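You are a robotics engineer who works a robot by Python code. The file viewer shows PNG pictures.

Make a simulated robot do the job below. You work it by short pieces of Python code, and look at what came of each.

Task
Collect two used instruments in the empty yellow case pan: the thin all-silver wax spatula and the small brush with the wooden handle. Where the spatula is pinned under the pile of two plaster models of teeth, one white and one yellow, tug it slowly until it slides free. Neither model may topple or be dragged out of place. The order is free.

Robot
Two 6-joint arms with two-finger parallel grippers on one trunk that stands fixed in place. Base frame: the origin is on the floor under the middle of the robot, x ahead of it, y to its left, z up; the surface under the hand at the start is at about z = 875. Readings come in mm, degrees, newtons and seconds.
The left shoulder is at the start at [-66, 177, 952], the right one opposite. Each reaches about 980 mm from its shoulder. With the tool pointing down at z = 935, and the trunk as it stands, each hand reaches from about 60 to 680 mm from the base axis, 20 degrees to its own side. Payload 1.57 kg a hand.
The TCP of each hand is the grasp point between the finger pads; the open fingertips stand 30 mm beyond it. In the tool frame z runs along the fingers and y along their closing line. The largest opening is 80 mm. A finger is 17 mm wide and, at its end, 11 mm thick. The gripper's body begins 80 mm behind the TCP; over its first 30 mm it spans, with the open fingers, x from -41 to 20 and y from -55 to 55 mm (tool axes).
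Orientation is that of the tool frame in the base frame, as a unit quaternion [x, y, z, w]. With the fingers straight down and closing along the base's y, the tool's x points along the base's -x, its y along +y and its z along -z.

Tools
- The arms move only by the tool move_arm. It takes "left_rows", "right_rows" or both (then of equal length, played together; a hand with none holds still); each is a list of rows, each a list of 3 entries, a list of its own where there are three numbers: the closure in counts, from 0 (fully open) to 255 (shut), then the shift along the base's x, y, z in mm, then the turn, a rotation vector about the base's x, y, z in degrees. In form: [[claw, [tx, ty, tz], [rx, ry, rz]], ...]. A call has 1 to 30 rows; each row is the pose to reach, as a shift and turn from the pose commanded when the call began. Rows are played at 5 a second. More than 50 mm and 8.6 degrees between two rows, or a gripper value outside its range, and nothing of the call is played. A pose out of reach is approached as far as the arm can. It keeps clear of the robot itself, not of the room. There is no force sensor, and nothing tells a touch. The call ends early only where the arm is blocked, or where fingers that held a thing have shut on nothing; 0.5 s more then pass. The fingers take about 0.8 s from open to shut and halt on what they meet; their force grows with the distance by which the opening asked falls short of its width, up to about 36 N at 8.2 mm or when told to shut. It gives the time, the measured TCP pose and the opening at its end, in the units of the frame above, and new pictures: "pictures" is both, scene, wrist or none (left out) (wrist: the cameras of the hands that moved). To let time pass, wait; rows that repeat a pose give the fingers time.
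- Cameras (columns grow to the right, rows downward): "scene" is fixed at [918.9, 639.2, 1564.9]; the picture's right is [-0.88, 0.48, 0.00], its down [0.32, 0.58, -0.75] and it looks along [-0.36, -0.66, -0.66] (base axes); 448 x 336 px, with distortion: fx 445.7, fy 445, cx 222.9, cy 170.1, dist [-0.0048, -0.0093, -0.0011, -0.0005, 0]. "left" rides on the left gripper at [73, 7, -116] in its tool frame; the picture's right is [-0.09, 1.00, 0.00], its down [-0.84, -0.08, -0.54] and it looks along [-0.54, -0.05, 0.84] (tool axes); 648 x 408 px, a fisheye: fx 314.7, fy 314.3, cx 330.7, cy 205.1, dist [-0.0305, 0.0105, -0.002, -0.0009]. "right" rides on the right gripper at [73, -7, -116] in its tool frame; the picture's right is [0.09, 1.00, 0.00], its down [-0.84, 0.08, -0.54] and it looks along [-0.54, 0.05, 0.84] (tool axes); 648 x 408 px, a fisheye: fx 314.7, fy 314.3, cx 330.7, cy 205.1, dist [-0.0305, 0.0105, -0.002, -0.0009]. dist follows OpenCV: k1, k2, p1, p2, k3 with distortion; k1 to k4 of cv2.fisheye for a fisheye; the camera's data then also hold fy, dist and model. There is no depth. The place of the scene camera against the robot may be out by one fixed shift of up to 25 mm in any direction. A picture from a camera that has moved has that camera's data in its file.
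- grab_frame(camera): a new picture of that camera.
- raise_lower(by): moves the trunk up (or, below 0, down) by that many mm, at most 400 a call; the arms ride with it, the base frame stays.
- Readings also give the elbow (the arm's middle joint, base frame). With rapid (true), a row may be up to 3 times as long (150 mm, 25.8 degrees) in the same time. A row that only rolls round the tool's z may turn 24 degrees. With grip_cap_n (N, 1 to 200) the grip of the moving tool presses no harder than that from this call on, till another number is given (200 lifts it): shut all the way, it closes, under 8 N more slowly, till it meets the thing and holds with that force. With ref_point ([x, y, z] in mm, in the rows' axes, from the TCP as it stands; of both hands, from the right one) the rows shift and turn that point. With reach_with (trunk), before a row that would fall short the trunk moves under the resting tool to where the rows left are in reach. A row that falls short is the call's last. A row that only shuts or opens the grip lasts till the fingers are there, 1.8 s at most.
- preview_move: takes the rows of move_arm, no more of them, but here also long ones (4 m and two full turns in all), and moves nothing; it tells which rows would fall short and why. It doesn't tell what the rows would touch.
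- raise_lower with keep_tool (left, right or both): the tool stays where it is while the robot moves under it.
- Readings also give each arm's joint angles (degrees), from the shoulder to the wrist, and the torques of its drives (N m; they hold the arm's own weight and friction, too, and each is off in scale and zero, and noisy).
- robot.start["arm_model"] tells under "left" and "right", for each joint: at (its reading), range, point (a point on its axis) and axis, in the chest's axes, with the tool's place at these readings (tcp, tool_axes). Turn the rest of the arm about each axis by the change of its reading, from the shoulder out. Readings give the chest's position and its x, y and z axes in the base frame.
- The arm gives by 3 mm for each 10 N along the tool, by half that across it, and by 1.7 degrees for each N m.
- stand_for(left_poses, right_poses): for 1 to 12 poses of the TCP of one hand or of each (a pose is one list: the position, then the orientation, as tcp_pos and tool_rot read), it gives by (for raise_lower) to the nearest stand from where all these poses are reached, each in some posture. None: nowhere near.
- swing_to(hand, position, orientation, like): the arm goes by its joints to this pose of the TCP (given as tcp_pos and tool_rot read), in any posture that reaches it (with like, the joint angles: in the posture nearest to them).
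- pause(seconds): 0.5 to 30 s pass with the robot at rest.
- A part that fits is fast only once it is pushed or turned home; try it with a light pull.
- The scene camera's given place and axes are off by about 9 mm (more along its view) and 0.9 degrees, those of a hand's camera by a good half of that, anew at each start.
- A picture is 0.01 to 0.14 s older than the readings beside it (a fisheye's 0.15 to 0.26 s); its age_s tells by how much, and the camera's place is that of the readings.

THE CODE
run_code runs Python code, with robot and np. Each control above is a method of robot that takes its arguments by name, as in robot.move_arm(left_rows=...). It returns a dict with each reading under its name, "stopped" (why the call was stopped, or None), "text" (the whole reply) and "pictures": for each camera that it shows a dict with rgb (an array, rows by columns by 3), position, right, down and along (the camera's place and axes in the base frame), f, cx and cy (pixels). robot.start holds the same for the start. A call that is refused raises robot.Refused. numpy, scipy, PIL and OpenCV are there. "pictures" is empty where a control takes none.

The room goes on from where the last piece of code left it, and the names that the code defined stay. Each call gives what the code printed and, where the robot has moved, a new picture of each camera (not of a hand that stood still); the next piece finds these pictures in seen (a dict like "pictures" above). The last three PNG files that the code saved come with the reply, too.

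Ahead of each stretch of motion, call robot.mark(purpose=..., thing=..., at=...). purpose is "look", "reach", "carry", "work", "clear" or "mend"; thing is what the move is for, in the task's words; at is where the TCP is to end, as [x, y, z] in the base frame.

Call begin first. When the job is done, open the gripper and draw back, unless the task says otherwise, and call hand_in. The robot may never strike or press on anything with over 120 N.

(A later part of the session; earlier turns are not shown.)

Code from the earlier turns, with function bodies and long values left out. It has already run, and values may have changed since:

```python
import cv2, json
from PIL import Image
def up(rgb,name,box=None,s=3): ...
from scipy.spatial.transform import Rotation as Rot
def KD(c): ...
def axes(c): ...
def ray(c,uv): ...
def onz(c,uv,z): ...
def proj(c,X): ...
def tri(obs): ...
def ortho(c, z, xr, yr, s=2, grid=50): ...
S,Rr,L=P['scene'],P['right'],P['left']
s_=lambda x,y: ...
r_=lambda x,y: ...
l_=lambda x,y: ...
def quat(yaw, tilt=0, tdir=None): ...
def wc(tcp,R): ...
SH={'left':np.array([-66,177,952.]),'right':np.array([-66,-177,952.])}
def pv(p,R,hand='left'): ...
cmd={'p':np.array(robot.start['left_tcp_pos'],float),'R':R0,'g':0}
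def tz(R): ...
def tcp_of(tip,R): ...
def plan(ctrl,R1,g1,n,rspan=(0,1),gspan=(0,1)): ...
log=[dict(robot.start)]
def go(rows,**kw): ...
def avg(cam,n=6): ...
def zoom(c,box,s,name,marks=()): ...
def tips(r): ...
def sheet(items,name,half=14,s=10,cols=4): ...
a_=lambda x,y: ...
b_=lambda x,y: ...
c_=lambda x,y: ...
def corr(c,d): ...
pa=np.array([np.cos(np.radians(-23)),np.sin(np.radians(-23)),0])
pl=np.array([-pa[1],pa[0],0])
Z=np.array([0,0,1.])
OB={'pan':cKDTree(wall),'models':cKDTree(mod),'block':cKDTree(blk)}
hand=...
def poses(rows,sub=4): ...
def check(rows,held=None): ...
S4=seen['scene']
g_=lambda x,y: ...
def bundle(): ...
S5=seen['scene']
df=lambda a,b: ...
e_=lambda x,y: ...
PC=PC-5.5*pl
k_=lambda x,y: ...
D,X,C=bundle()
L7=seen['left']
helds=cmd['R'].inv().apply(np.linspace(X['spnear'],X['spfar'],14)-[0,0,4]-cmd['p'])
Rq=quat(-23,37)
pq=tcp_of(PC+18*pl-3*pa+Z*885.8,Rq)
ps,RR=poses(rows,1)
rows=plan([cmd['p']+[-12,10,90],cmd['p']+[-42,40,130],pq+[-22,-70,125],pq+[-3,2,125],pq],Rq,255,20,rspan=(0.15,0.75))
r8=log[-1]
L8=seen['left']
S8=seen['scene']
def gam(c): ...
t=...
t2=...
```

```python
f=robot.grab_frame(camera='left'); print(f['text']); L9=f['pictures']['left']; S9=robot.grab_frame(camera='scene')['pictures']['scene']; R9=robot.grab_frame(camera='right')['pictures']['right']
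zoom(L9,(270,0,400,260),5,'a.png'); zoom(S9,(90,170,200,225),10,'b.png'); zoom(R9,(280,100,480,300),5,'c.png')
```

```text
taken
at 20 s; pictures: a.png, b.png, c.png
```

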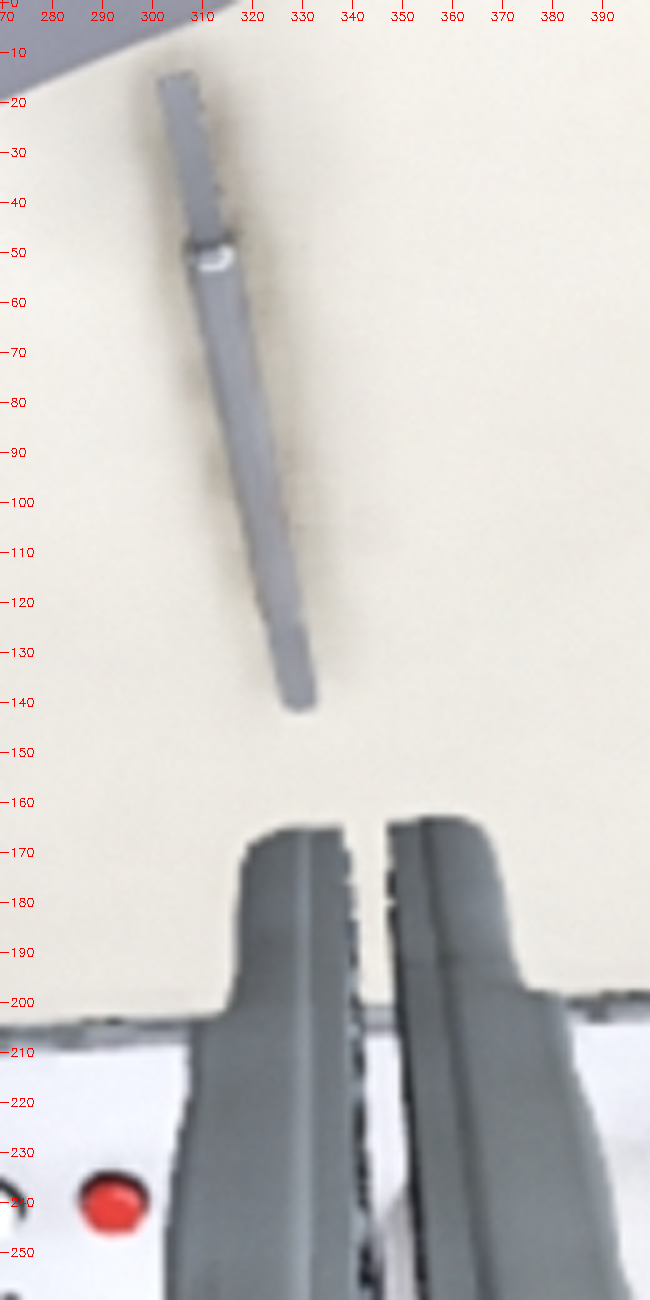

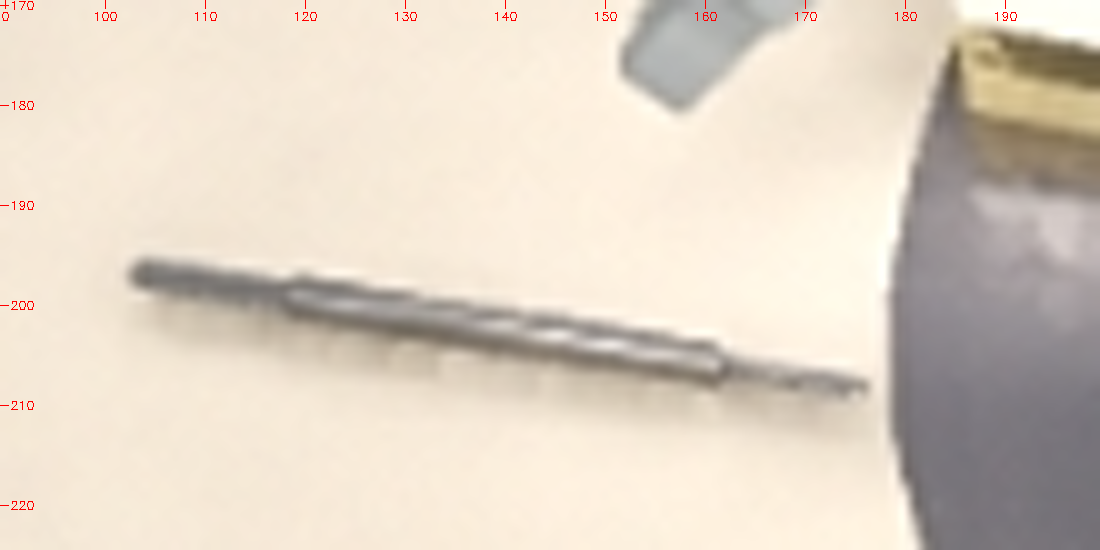

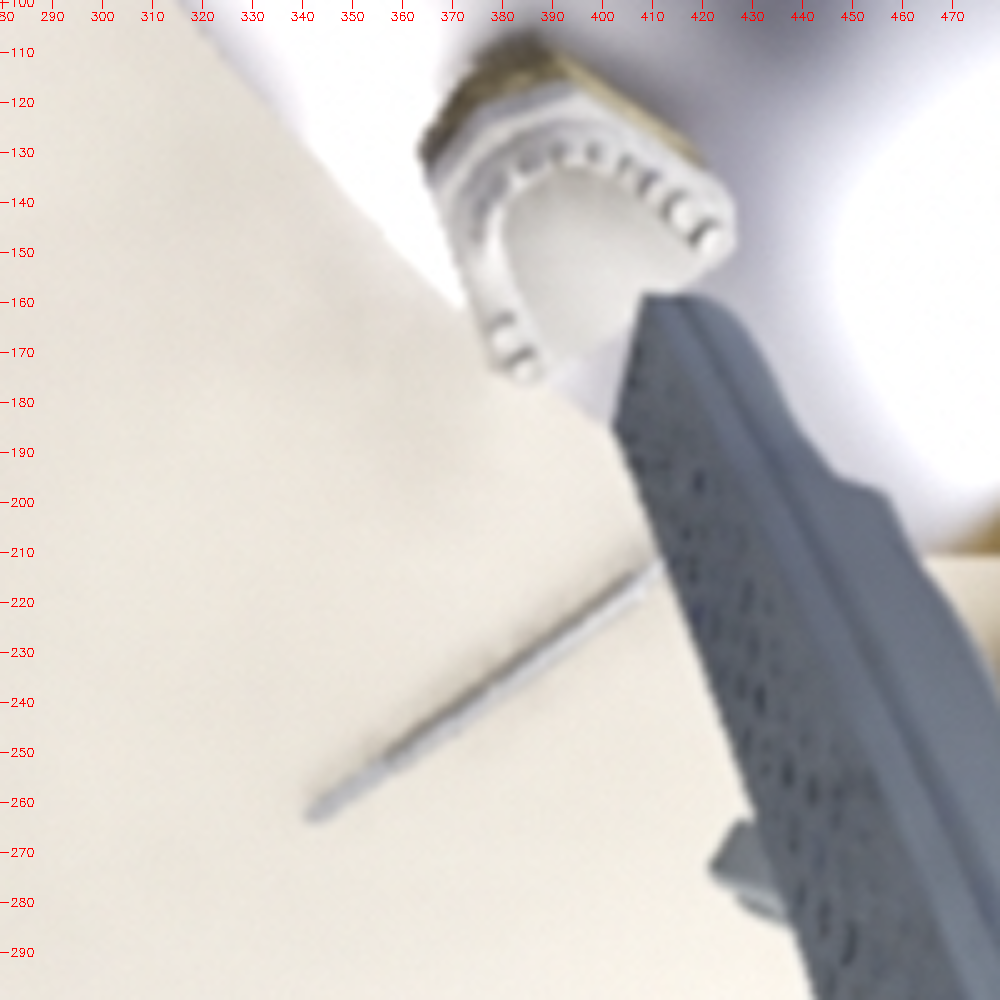

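```python
cL=corr(L9,D['l']); cS=corr(S9,D['s']); cR=corr(R9,D['r'])
m_=lambda x,y:(270+x/5-.5,y/5-.5); n_=lambda x,y:(90+x/10-.5,170+y/10-.5); o_=lambda x,y:(280+x/5-.5,100+y/5-.5)
far=tri([(cL,m_(300,712)),(cS,n_(130,272)),(cR,o_(306,820))]); near=tri([(cL,m_(175,73)),(cS,n_(868,387))])
print(far,near,onz(cL,m_(300,712),879.3),onz(cL,m_(175,73),879.3))
far=far[0];near=near[0]; d=far-near; hs=np.degrees(np.arctan2(d[1],d[0])); mid=(far+near)/2; h=d/np.linalg.norm(d); h[2]=0; print(hs,mid,np.linalg.norm(d))
def pv(p,R): return robot.preview_move(left_rows=[[170,(np.array(p)-cmd['p']).tolist(),(R*cmd['R'].inv()).as_rotvec(degrees=True).tolist()]])['text']
for back in (0,10,20):
    for t in (18,21,24,27,30):
        R=quat(hs,t); p=tcp_of([*(mid-back*h)[:2],878],R)
        print(back,t,np.linalg.norm(wc(p,R)-SH['left']).round(),pv(p,R)[40:165])
```

```text
(array([821.5, -93.1, 880. ]), [5.9, 3.3, 3.9]) (array([692.4,  18.5, 883.4]), [3.4, 3.4]) [826.92431007 -90.04159536 879.3       ] [692.19048426  19.97099301 879.3       ]
-40.84164926685774 [756.95 -37.3  881.7 ] 170.68371334137305
0 18 799.0 : the arm is stretched; short by 73.0 mm and 11.0 degrees; no clear posture reaches the last pose from here; it does with the
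0 21 787.0 : the arm is stretched; short by 63.0 mm and 8.0 degrees; no clear posture reaches the last pose from here; it does with the 
0 24 776.0 : the arm is stretched; short by 49.0 mm and 5.0 degrees; the last pose is in reach with the trunk moved by 50.0 mm; with rea
0 27 765.0 : the arm is stretched; short by 32.0 mm and 3.0 degrees; the last pose is in reach with the trunk moved by 50.0 mm; with rea
0 30 754.0 : the arm is stretched; short by 7.0 mm and 0.0 degrees; another posture of the arm reaches the last pose; with reach_with th
10 18 790.0 : the arm is stretched; short by 65.0 mm and 10.0 degrees; no clear posture reaches the last pose from here; it does with the
10 21 779.0 : the arm is stretched; short by 51.0 mm and 7.0 degrees; the last pose is in reach with the trunk moved by 50.0 mm; with rea
10 24 768.0 : the arm is stretched; short by 36.0 mm and 4.0 degrees; the last pose is in reach with the trunk moved by 50.0 mm; with rea
10 27 756.0 : the arm is stretched; short by 11.0 mm and 1.0 degrees; the last pose is in reach with the trunk moved by 50.0 mm; with rea
10 30 746.0 
20 18 782.0 : the arm is stretched; short by 56.0 mm and 9.0 degrees; the last pose is in reach with the trunk moved by 50.0 mm; with rea
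20 21 770.0 : the arm is stretched; short by 40.0 mm and 5.0 degrees; the last pose is in reach with the trunk moved by 50.0 mm; with rea
20 24 759.0 : the arm is stretched; short by 20.0 mm and 2.0 degrees; the last pose is in reach with the trunk moved by 50.0 mm; with rea
20 27 748.0 
20 30 737.0
at 20 s; pictures: scene
```

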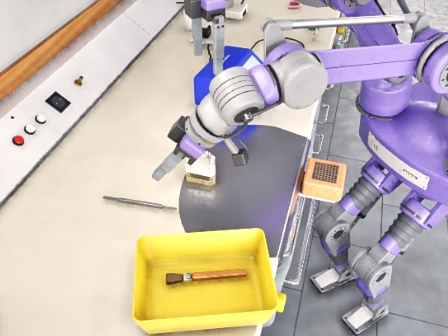

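```python
robot.mark(purpose='mend',thing='thin all-silver wax spatula',at=cmd['p'].round(1).tolist())
r=robot.raise_lower(by=75,keep_tool='both'); print(r['text']); log.append(r)
cmd.update(p=np.array(r['left_tcp_pos'],float),R=Rot.from_quat(r['left_tool_rot']))
SH['left']=np.array(r['chest position'])+np.array(r['chest axes']).T@[30,176.6,0]; print(SH['left'])
for back in (0,6):
    for t in (12,15,18,21,24):
        R=quat(hs,t); p=tcp_of([*(mid-back*h)[:2],878],R)
        print(back,t,np.linalg.norm(wc(p,R)-SH['left']).round(),pv(p,R)[:125])
```

```text
clock: 22.2
left_tcp_pos: [711.8, 24.3, 1011.8]
left_tool_rot: [0.324, 0.891, -0.111, 0.3]
left_gripper_width: 0.0
left_joint angles: [-6.0, 39.1, 0.0, 98.6, 24.1, 54.8, -43.0]
left_joint torques: [-1.5, -24.91, 0.45, -11.65, 0.36, -0.71, 0.03]
left_elbow: [206.6, 156.7, 1273.2]
right_tcp_pos: [535.1, -139.5, 1134.7]
right_tool_rot: [0.0, 1.0, 0.0, 0.0]
right_gripper_width: 80.1
right_joint angles: [-4.0, 21.4, 0.0, 79.2, -0.4, 84.3, 3.9]
right_joint torques: [0.0, -17.28, 0.58, -10.55, 0.04, 0.05, -0.02]
right_elbow: [124.4, -165.9, 1336.8]
trunk travel left (down, up): [-312.0, 16.0]
chest position: [-64.2, 0.3, 1033.2]
chest axes: [[0.9951, 0.0, -0.099], [0.0, 1.0, 0.0], [0.099, 0.0, 0.9951]]
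[ -34.347  176.9   1030.23 ]
0 12 779.0 left hand would fall short: row 1 (row 1: the arm is stretched; short by 22.0 mm and 4.0 degrees; no clear posture reaches th
0 15 767.0 left hand would fall short: row 1 (row 1: the arm is stretched; short by 11.0 mm and 2.0 degrees; no clear posture reaches th
0 18 756.0 every row is in reach
0 21 745.0 every row is in reach
0 24 733.0 every row is in reach
6 12 773.0 left hand would fall short: row 1 (row 1: the arm is stretched; short by 17.0 mm and 3.0 degrees; no clear posture reaches th
6 15 762.0 left hand would fall short: row 1 (row 1: the arm is stretched; short by 7.0 mm and 1.0 degrees; no clear posture reaches the
6 18 751.0 every row is in reach
6 21 739.0 every row is in reach
6 24 728.0 every row is in reach
at 22 s; pictures: scene
```

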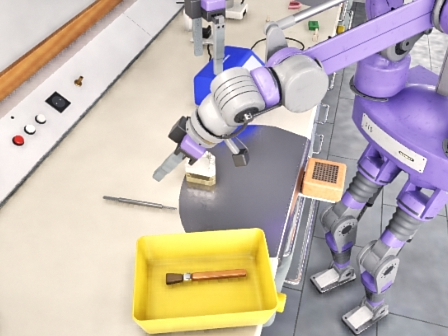

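```python
L10=robot.grab_frame(camera='left')['pictures']['left']; cL=corr(L10,D['l'])
zoom(L10,(270,0,400,260),5,'a.png')
Image.fromarray(np.hstack([ortho(c,879.4,(680,835),(-105,35),3,10) for c in (cL,cS,cR)])).save('b.png')
print(onz(cS,n_(130,272),879.4),onz(cS,n_(868,387),879.4),onz(cR,o_(306,820),879.4))
```

```text
[818.46036027 -95.99518206 879.4       ] [691.68442449  10.64369436 879.4       ] [819.11522405 -96.42656382 879.4       ]
at 22 s; pictures: a.png, b.png
```

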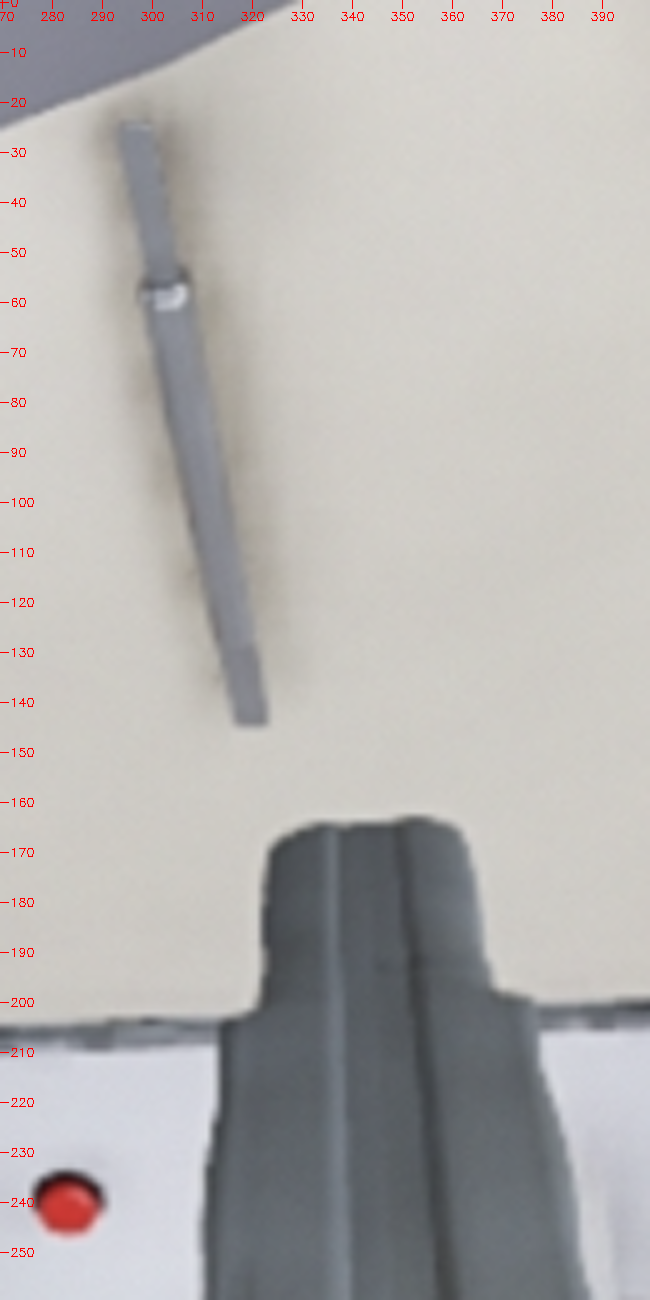

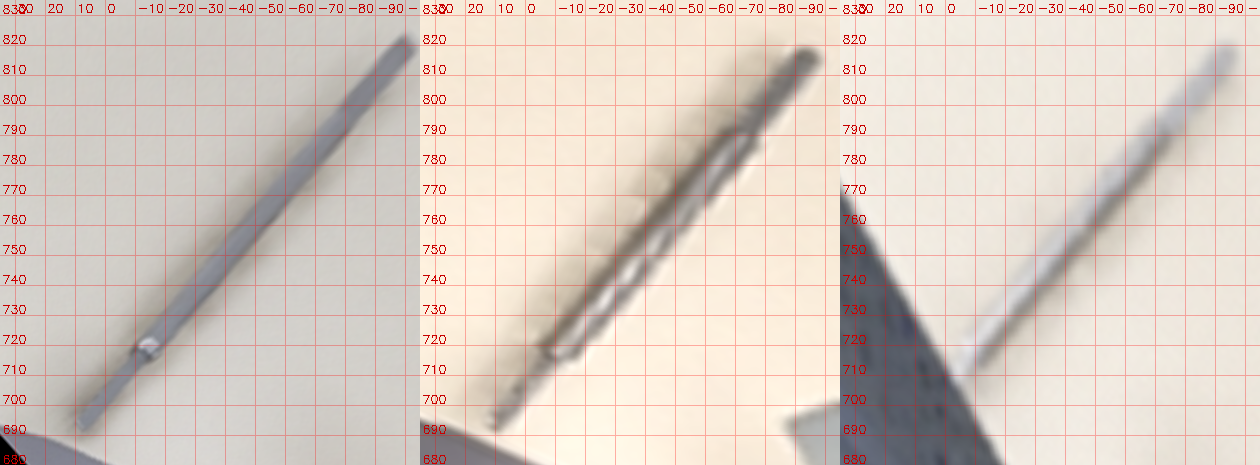

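```python
hs=-40.3; mid=np.array([755.5,-44.7,879.4]); h=np.array([np.cos(np.radians(hs)),np.sin(np.radians(hs)),0])
Rs=quat(hs,20); gs=tcp_of([*(mid-0*h)[:2],876.3],Rs)
rows=plan([gs+[-12,14,75],gs+[-3,2,45],gs],Rs,170,13,rspan=(0,0.85),gspan=(0,0.2)); check(rows)
robot.mark(purpose='mend',thing='thin all-silver wax spatula',at=gs.round(1).tolist())
r=go(rows,pictures='wrist')
if r:
    L11=robot.grab_frame(camera='left')['pictures']['left']; r11=r; zoom(L11,(270,30,420,270),5,'b.png')
```

```text
hand {'pan': 72.4, 'models': 51.8, 'block': 224.7} minz 873.2
step 15.6 2.3 reach 748.0 topz 1012.0
every row is in reach
clock: 25.0
left_tcp_pos: [748.3, -39.1, 904.7]
left_tool_rot: [0.341, 0.924, -0.061, 0.163]
left_gripper_width: 26.9
left_joint angles: [-13.2, 66.7, 0.0, 87.6, 8.6, 66.9, -29.6]
left_joint torques: [-2.23, -28.68, 0.39, -10.47, 0.33, 0.55, 0.04]
left_elbow: [285.8, 103.7, 1139.8]
right_tcp_pos: [537.1, -139.4, 1134.3]
right_tool_rot: [0.0, 1.0, 0.0, 0.0]
right_gripper_width: 80.1
right_joint angles: [-4.0, 21.2, 0.0, 79.9, -0.4, 84.4, 3.9]
right_joint torques: [0.3, -18.24, 0.66, -10.27, 0.06, 0.29, 0.01]
right_elbow: [123.0, -164.8, 1338.7]
left joints allow a turn about the tool's z of: [140.0, -200.0]
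trunk travel left (down, up): [-312.0, 16.0]
chest position: [-61.8, -0.8, 1035.8]
chest axes: [[0.9953, 0.0, -0.0966], [0.0, 1.0, 0.0], [0.0966, 0.0, 0.9953]]
cmd [747.7 -38.1 904.5] err [ 0.6 -1.   0.2] [-0.1   0.03 -0.23] stopped None
at 25 s; pictures: scene, left, b.png
```

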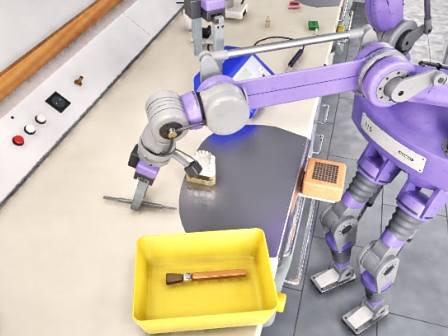

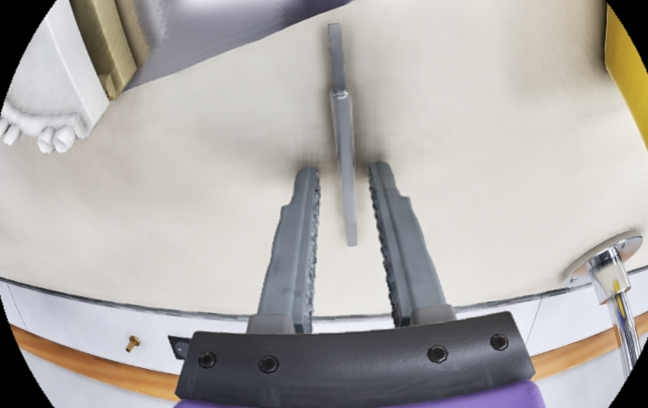

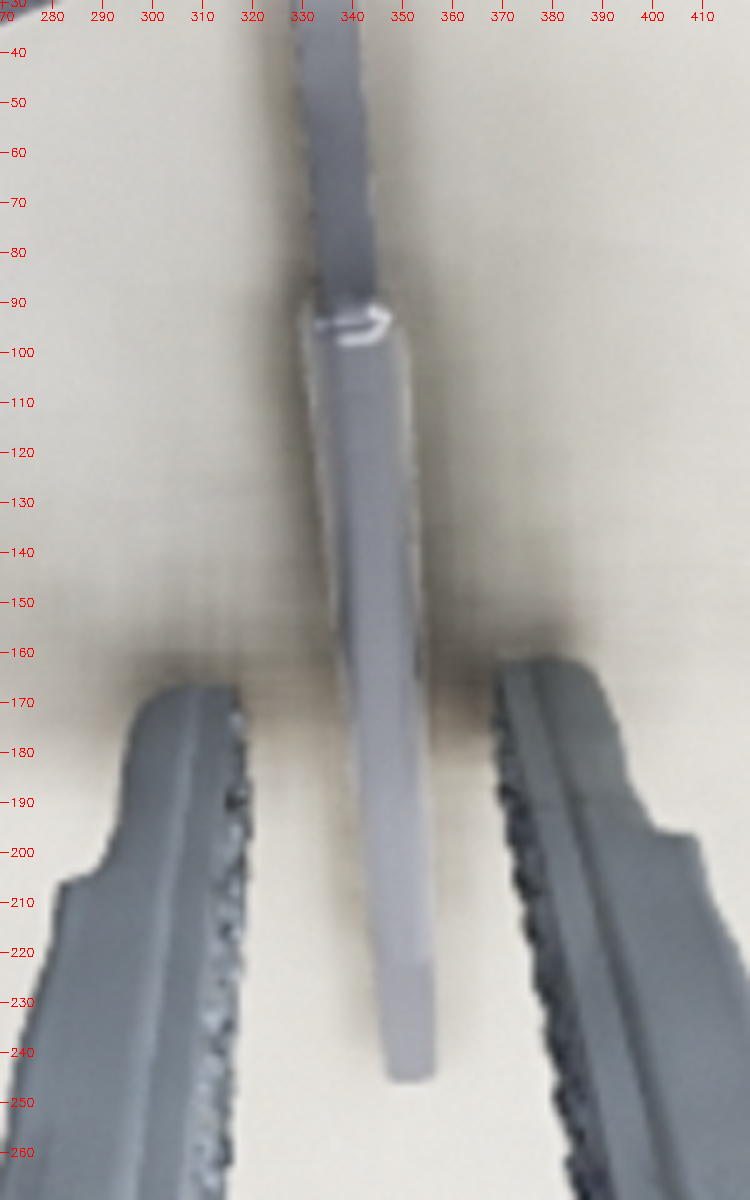

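```python
r=go([[255,[0,0,0],[0,0,0]]],grip_cap_n=20)
L12=robot.grab_frame(camera='left')['pictures']['left']; r12=r; zoom(gam(L12),(305,130,385,250),10,'b.png')
```

```text
clock: 26.3
left_tcp_pos: [748.2, -40.6, 906.2]
left_tool_rot: [0.341, 0.924, -0.06, 0.163]
left_gripper_width: 7.8
left_joint angles: [-13.3, 66.3, 0.0, 87.9, 8.6, 66.8, -29.6]
left_joint torques: [0.12, -28.84, 0.63, -10.45, -0.09, -0.17, -0.06]
left_elbow: [287.2, 103.6, 1140.6]
right_tcp_pos: [536.6, -139.5, 1134.2]
right_tool_rot: [0.0, 1.0, 0.0, 0.0]
right_gripper_width: 80.1
right_joint angles: [-4.0, 21.2, 0.0, 79.9, -0.4, 84.4, 3.9]
right_joint torques: [0.28, -18.35, 0.27, -10.85, 0.0, 0.17, 0.12]
right_elbow: [123.0, -164.8, 1338.7]
left joints allow a turn about the tool's z of: [140.0, -200.0]
trunk travel left (down, up): [-312.0, 16.0]
chest position: [-62.3, -0.9, 1035.6]
chest axes: [[0.9953, 0.0, -0.0966], [0.0, 1.0, 0.0001], [0.0966, -0.0001, 0.9953]]
cmd [747.7 -38.1 904.5] err [ 0.5 -2.5  1.7] [ 0.01 -0.01 -0.21] stopped None
at 26 s; pictures: scene, left, b.png
```

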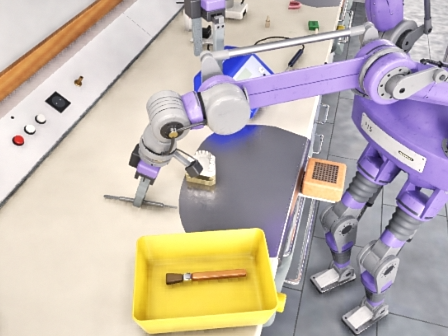

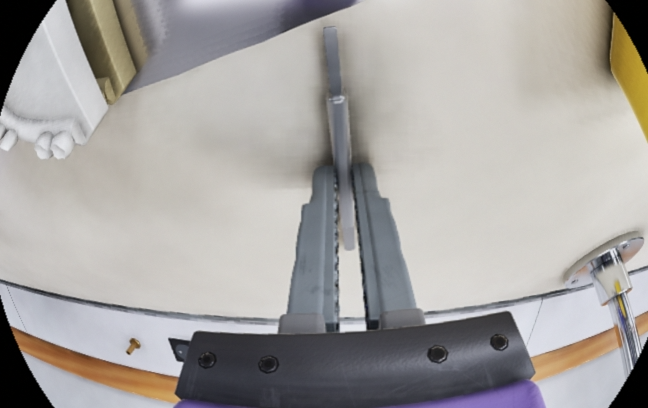

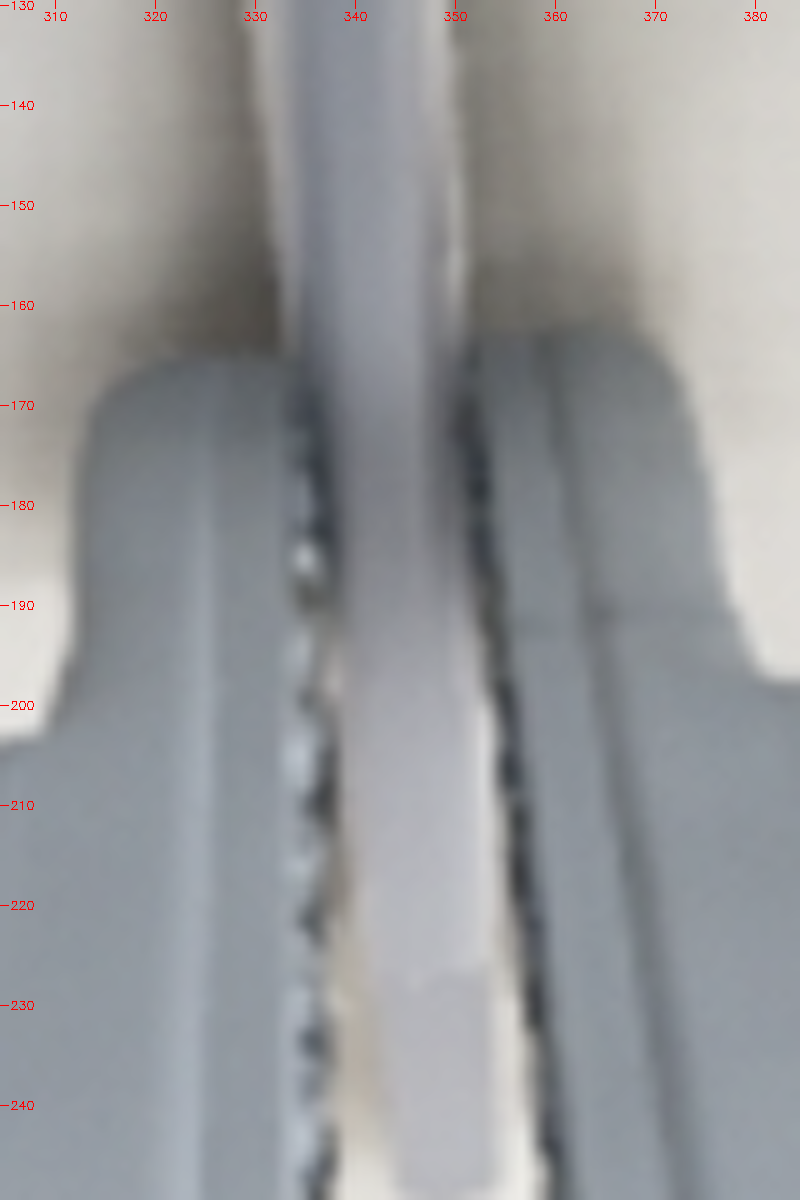

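```python
helds=cmd['R'].inv().apply(np.linspace(mid-83*h,mid+83*h,14)-[0,0,5.5]-cmd['p'])
Rq=quat(-23,20); pq=tcp_of(PC+18*pl-3*pa+Z*883.0,Rq)
robot.mark(purpose='carry',thing='thin all-silver wax spatula',at=pq.round(1).tolist())
r=go(plan([cmd['p']+[-2,3,25]],cmd['R'],255,6))
L13=robot.grab_frame(camera='left')['pictures']['left']
Image.fromarray(np.hstack([cv2.resize(c['rgb'][10:270,300:390],None,fx=5,fy=5,interpolation=cv2.INTER_CUBIC) for c in (L12,L13)])).save('b.png')
```

```text
clock: 28.0
left_tcp_pos: [747.2, -35.8, 929.2]
left_tool_rot: [0.339, 0.924, -0.06, 0.164]
left_gripper_width: 7.8
left_joint angles: [-13.0, 65.1, 0.0, 84.6, 8.6, 66.9, -29.8]
left_joint torques: [-1.32, -29.87, 0.17, -11.05, 0.28, -0.46, 0.01]
left_elbow: [283.8, 105.3, 1143.9]
right_tcp_pos: [537.0, -139.3, 1134.2]
right_tool_rot: [0.0, 1.0, 0.0, 0.0]
right_gripper_width: 80.1
right_joint angles: [-4.0, 21.2, 0.0, 79.9, -0.4, 84.4, 3.9]
right_joint torques: [-0.2, -18.01, 0.2, -10.88, 0.07, 0.16, 0.01]
right_elbow: [123.0, -164.8, 1338.7]
left joints allow a turn about the tool's z of: [140.0, -200.0]
trunk travel left (down, up): [-312.0, 16.0]
chest position: [-61.9, -0.8, 1035.6]
chest axes: [[0.9953, 0.0, -0.0969], [0.0, 1.0, 0.0], [0.0969, 0.0, 0.9953]]
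cmd [745.7 -35.1 929.5] err [ 1.5 -0.7 -0.3] [-0.07 -0.1   0.01] stopped None
at 28 s; pictures: scene, left, b.png
```

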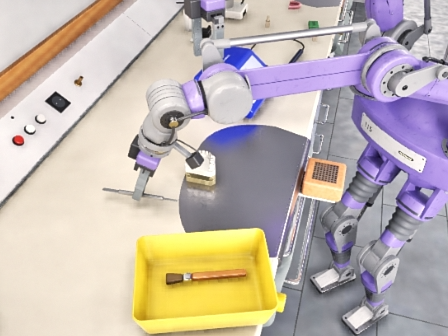

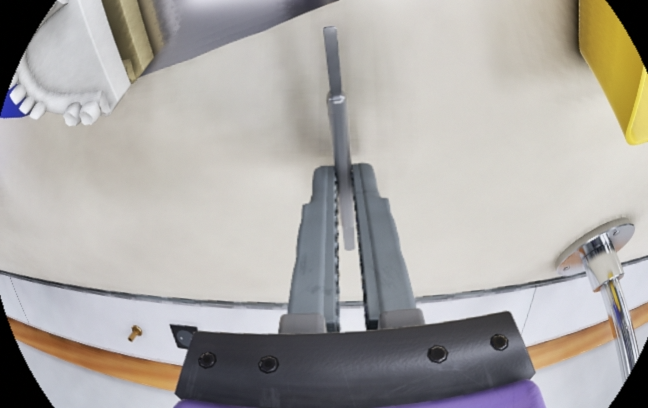

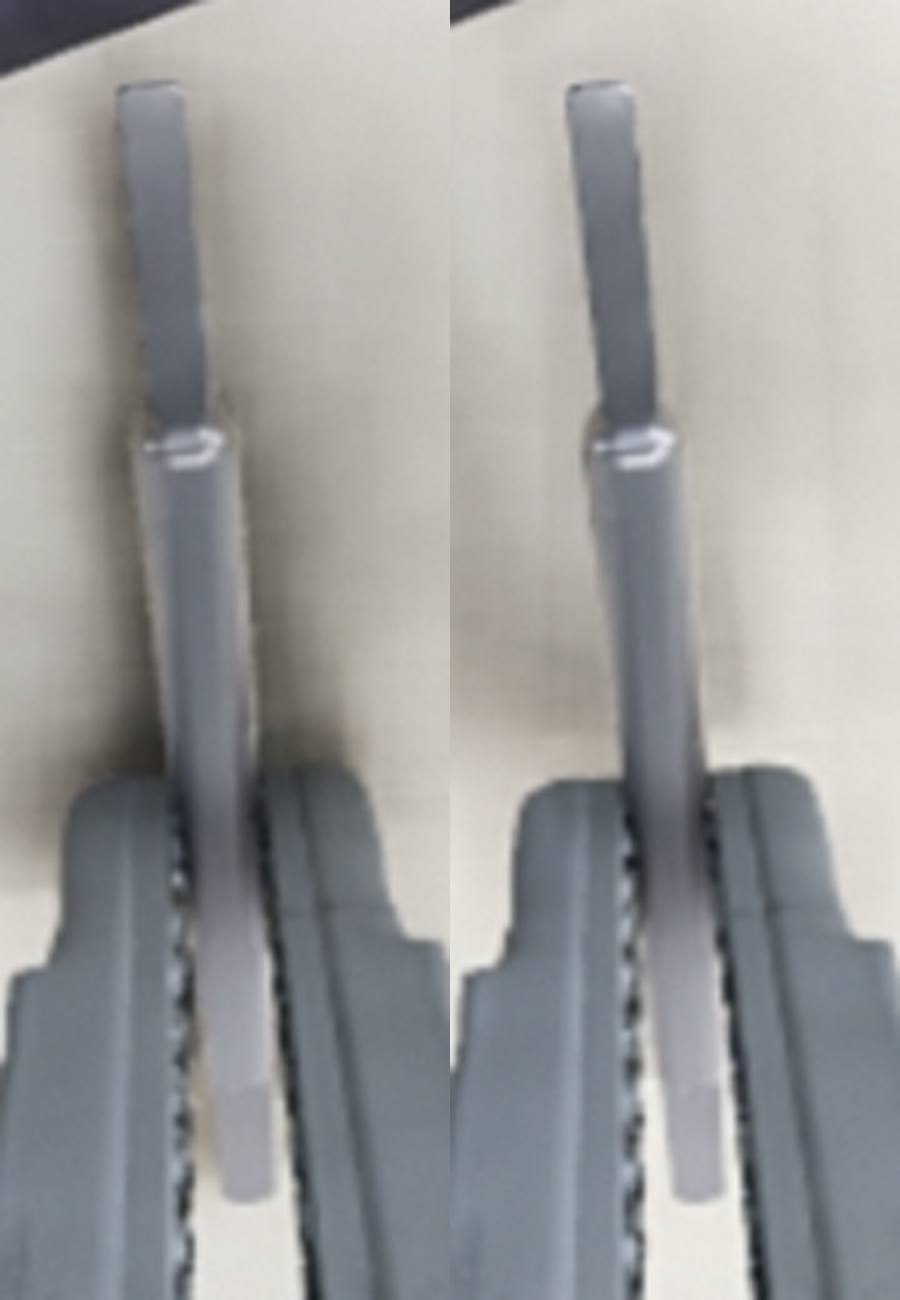

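```python
rows=plan([cmd['p']+[-4,15,70],cmd['p']+[-15,70,95],pq+[-8,-60,122],pq+[0,2,125],pq],Rq,255,21,rspan=(0.05,0.7))
check(rows,helds)
ps,RR=poses(rows,1); dd=[round(float(OB['pan'].query(p+R.apply(np.r_[helds,hand]))[0].min())) for p,R in zip(ps,RR)]; print(dd)
if min(dd)>14:
    robot.mark(purpose='carry',thing='thin all-silver wax spatula',at=pq.round(1).tolist())
    r=go(rows)
```

```text
hand {'pan': 23.4, 'models': 69.7, 'block': 242.3} minz 879.9
held {'pan': 18.5, 'models': 63.5, 'block': 265.8} minz 880.6
step 27.4 1.9 reach 749.0 topz 1020.0
every row is in reach
[90, 91, 96, 104, 100, 91, 79, 66, 54, 47, 50, 51, 49, 46, 40, 34, 30, 25, 22, 19, 19, 19]
clock: 32.4
left_tcp_pos: [727.6, 238.7, 910.2]
left_tool_rot: [0.2, 0.964, -0.037, 0.17]
left_gripper_width: 7.8
left_joint angles: [7.7, 53.1, 0.0, 100.0, 11.9, 67.6, -33.8]
left_joint torques: [-0.57, -26.88, 0.76, -10.81, 0.32, -0.42, 0.0]
left_elbow: [258.3, 212.5, 1212.1]
right_tcp_pos: [537.0, -139.4, 1134.3]
right_tool_rot: [0.0, 1.0, 0.0, 0.0]
right_gripper_width: 80.1
right_joint angles: [-4.0, 21.2, 0.0, 79.9, -0.4, 84.4, 3.9]
right_joint torques: [0.34, -18.68, 0.29, -10.67, 0.11, 0.26, 0.06]
right_elbow: [123.0, -164.8, 1338.7]
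left joints allow a turn about the tool's z of: [130.0, -200.0]
trunk travel left (down, up): [-312.0, 16.0]
chest position: [-62.0, -0.8, 1035.6]
chest axes: [[0.9953, 0.0, -0.0968], [0.0, 1.0, 0.0], [0.0968, 0.0, 0.9953]]
cmd [726.7 238.7 911.2] err [ 0.9  0.  -1. ] [-0.19  0.04 -0.48] stopped None
at 32 s; pictures: scene, left
```

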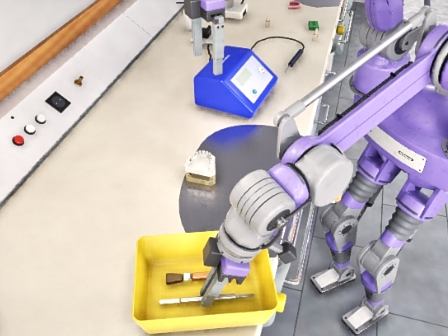

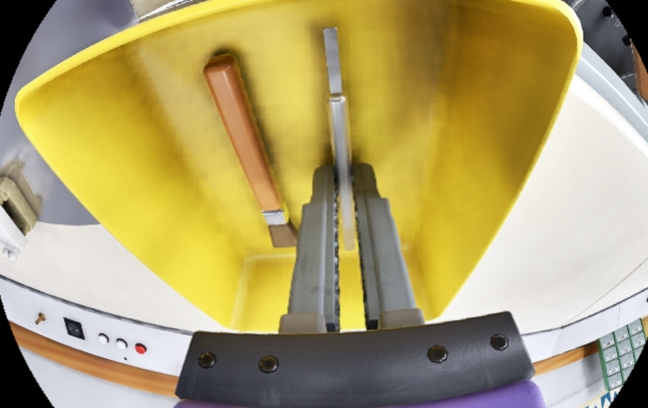

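```python
end=cmd['p']-75*pa+Z*175
robot.mark(purpose='clear',thing='thin all-silver wax spatula',at=end.round(1).tolist())
r=go([[180,[0,0,0],[0,0,0]]])
if r['left_gripper_width']>16:
    rows=plan([cmd['p']-10*pa+Z*110,end],cmd['R'],0,10,gspan=(0.45,1)); check(rows)
    r=go(rows)
Sf=robot.grab_frame(camera='scene')['pictures']['scene']
t=[cv2.resize(c['rgb'][120:336,90:310],None,fx=3,fy=3,interpolation=cv2.INTER_CUBIC) for c in (S,Sf)]
Image.fromarray(np.hstack([t[1],df(t[0],t[1])])).save('a.png')
```

```text
clock: 33.0
left_tcp_pos: [727.5, 238.8, 910.3]
left_tool_rot: [0.2, 0.964, -0.037, 0.17]
left_gripper_width: 23.8
left_joint angles: [7.7, 53.1, 0.0, 100.0, 12.0, 67.6, -33.8]
left_joint torques: [-0.87, -27.96, 1.08, -10.94, 0.3, -0.35, 0.0]
left_elbow: [258.3, 212.5, 1212.1]
right_tcp_pos: [536.9, -139.4, 1134.2]
right_tool_rot: [0.0, 1.0, 0.0, 0.0]
right_gripper_width: 80.1
right_joint angles: [-4.0, 21.2, 0.0, 79.9, -0.4, 84.4, 3.9]
right_joint torques: [0.09, -18.69, 0.6, -11.22, 0.04, 0.24, 0.04]
right_elbow: [123.0, -164.8, 1338.7]
left joints allow a turn about the tool's z of: [130.0, -200.0]
trunk travel left (down, up): [-312.0, 16.0]
chest position: [-62.0, -0.8, 1035.6]
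chest axes: [[0.9953, 0.0, -0.0969], [0.0, 1.0, 0.0], [0.0969, 0.0, 0.9953]]
cmd [726.7 238.7 911.2] err [ 0.8  0.1 -0.9] [-0.19  0.04 -0.48] stopped None
hand {'pan': 23.4, 'models': 221.9, 'block': 256.6} minz 879.9
step 28.8 0.0 reach 704.0 topz 1086.0
every row is in reach
clock: 35.4
left_tcp_pos: [658.5, 269.1, 1087.2]
left_tool_rot: [0.196, 0.965, -0.034, 0.171]
left_gripper_width: 79.7
left_joint angles: [11.6, 33.7, 0.0, 83.8, 13.2, 68.3, -37.5]
left_joint torques: [-0.98, -23.66, 0.54, -11.05, 0.3, -0.35, -0.03]
left_elbow: [182.1, 217.7, 1295.2]
right_tcp_pos: [536.9, -139.4, 1134.2]
right_tool_rot: [0.0, 1.0, 0.0, 0.0]
right_gripper_width: 80.1
right_joint angles: [-4.0, 21.2, 0.0, 79.9, -0.4, 84.4, 3.9]
right_joint torques: [-0.11, -18.7, -0.31, -10.9, 0.05, 0.21, 0.08]
right_elbow: [123.0, -164.8, 1338.7]
left joints allow a turn about the tool's z of: [130.0, -210.0]
trunk travel left (down, up): [-312.0, 16.0]
chest position: [-62.0, -0.8, 1035.6]
chest axes: [[0.9953, 0.0, -0.0968], [0.0, 1.0, 0.0], [0.0968, 0.0, 0.9953]]
cmd [ 657.6  268.  1086.2] err [0.9 1.1 1. ] [ 0.04 -0.11  0.05] stopped None
at 35 s; pictures: scene, left, a.png
```

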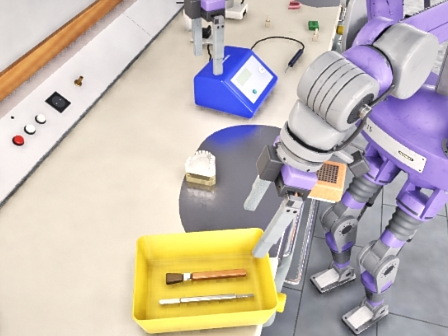

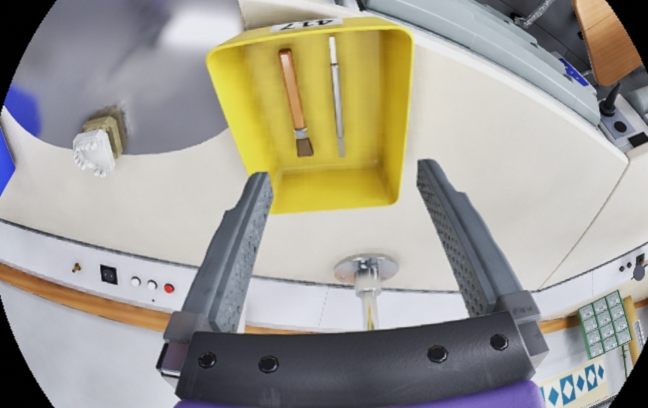

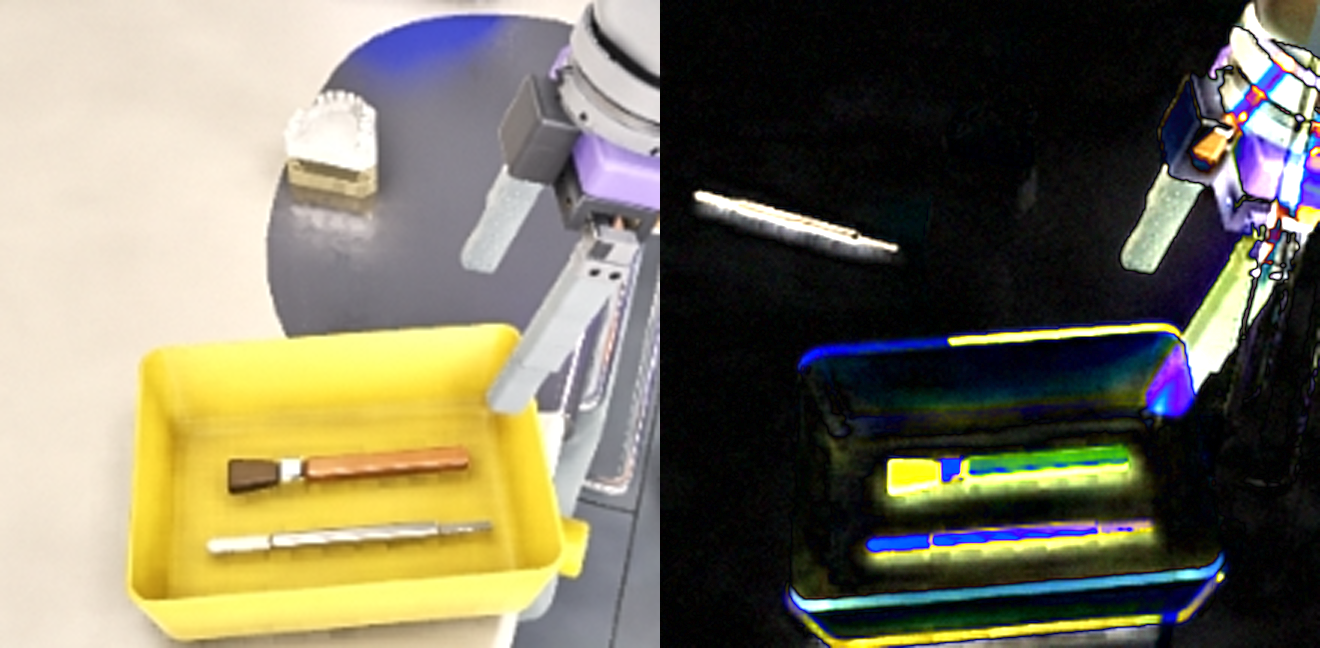

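Request:
hand_in()

```text
Handed in.
```

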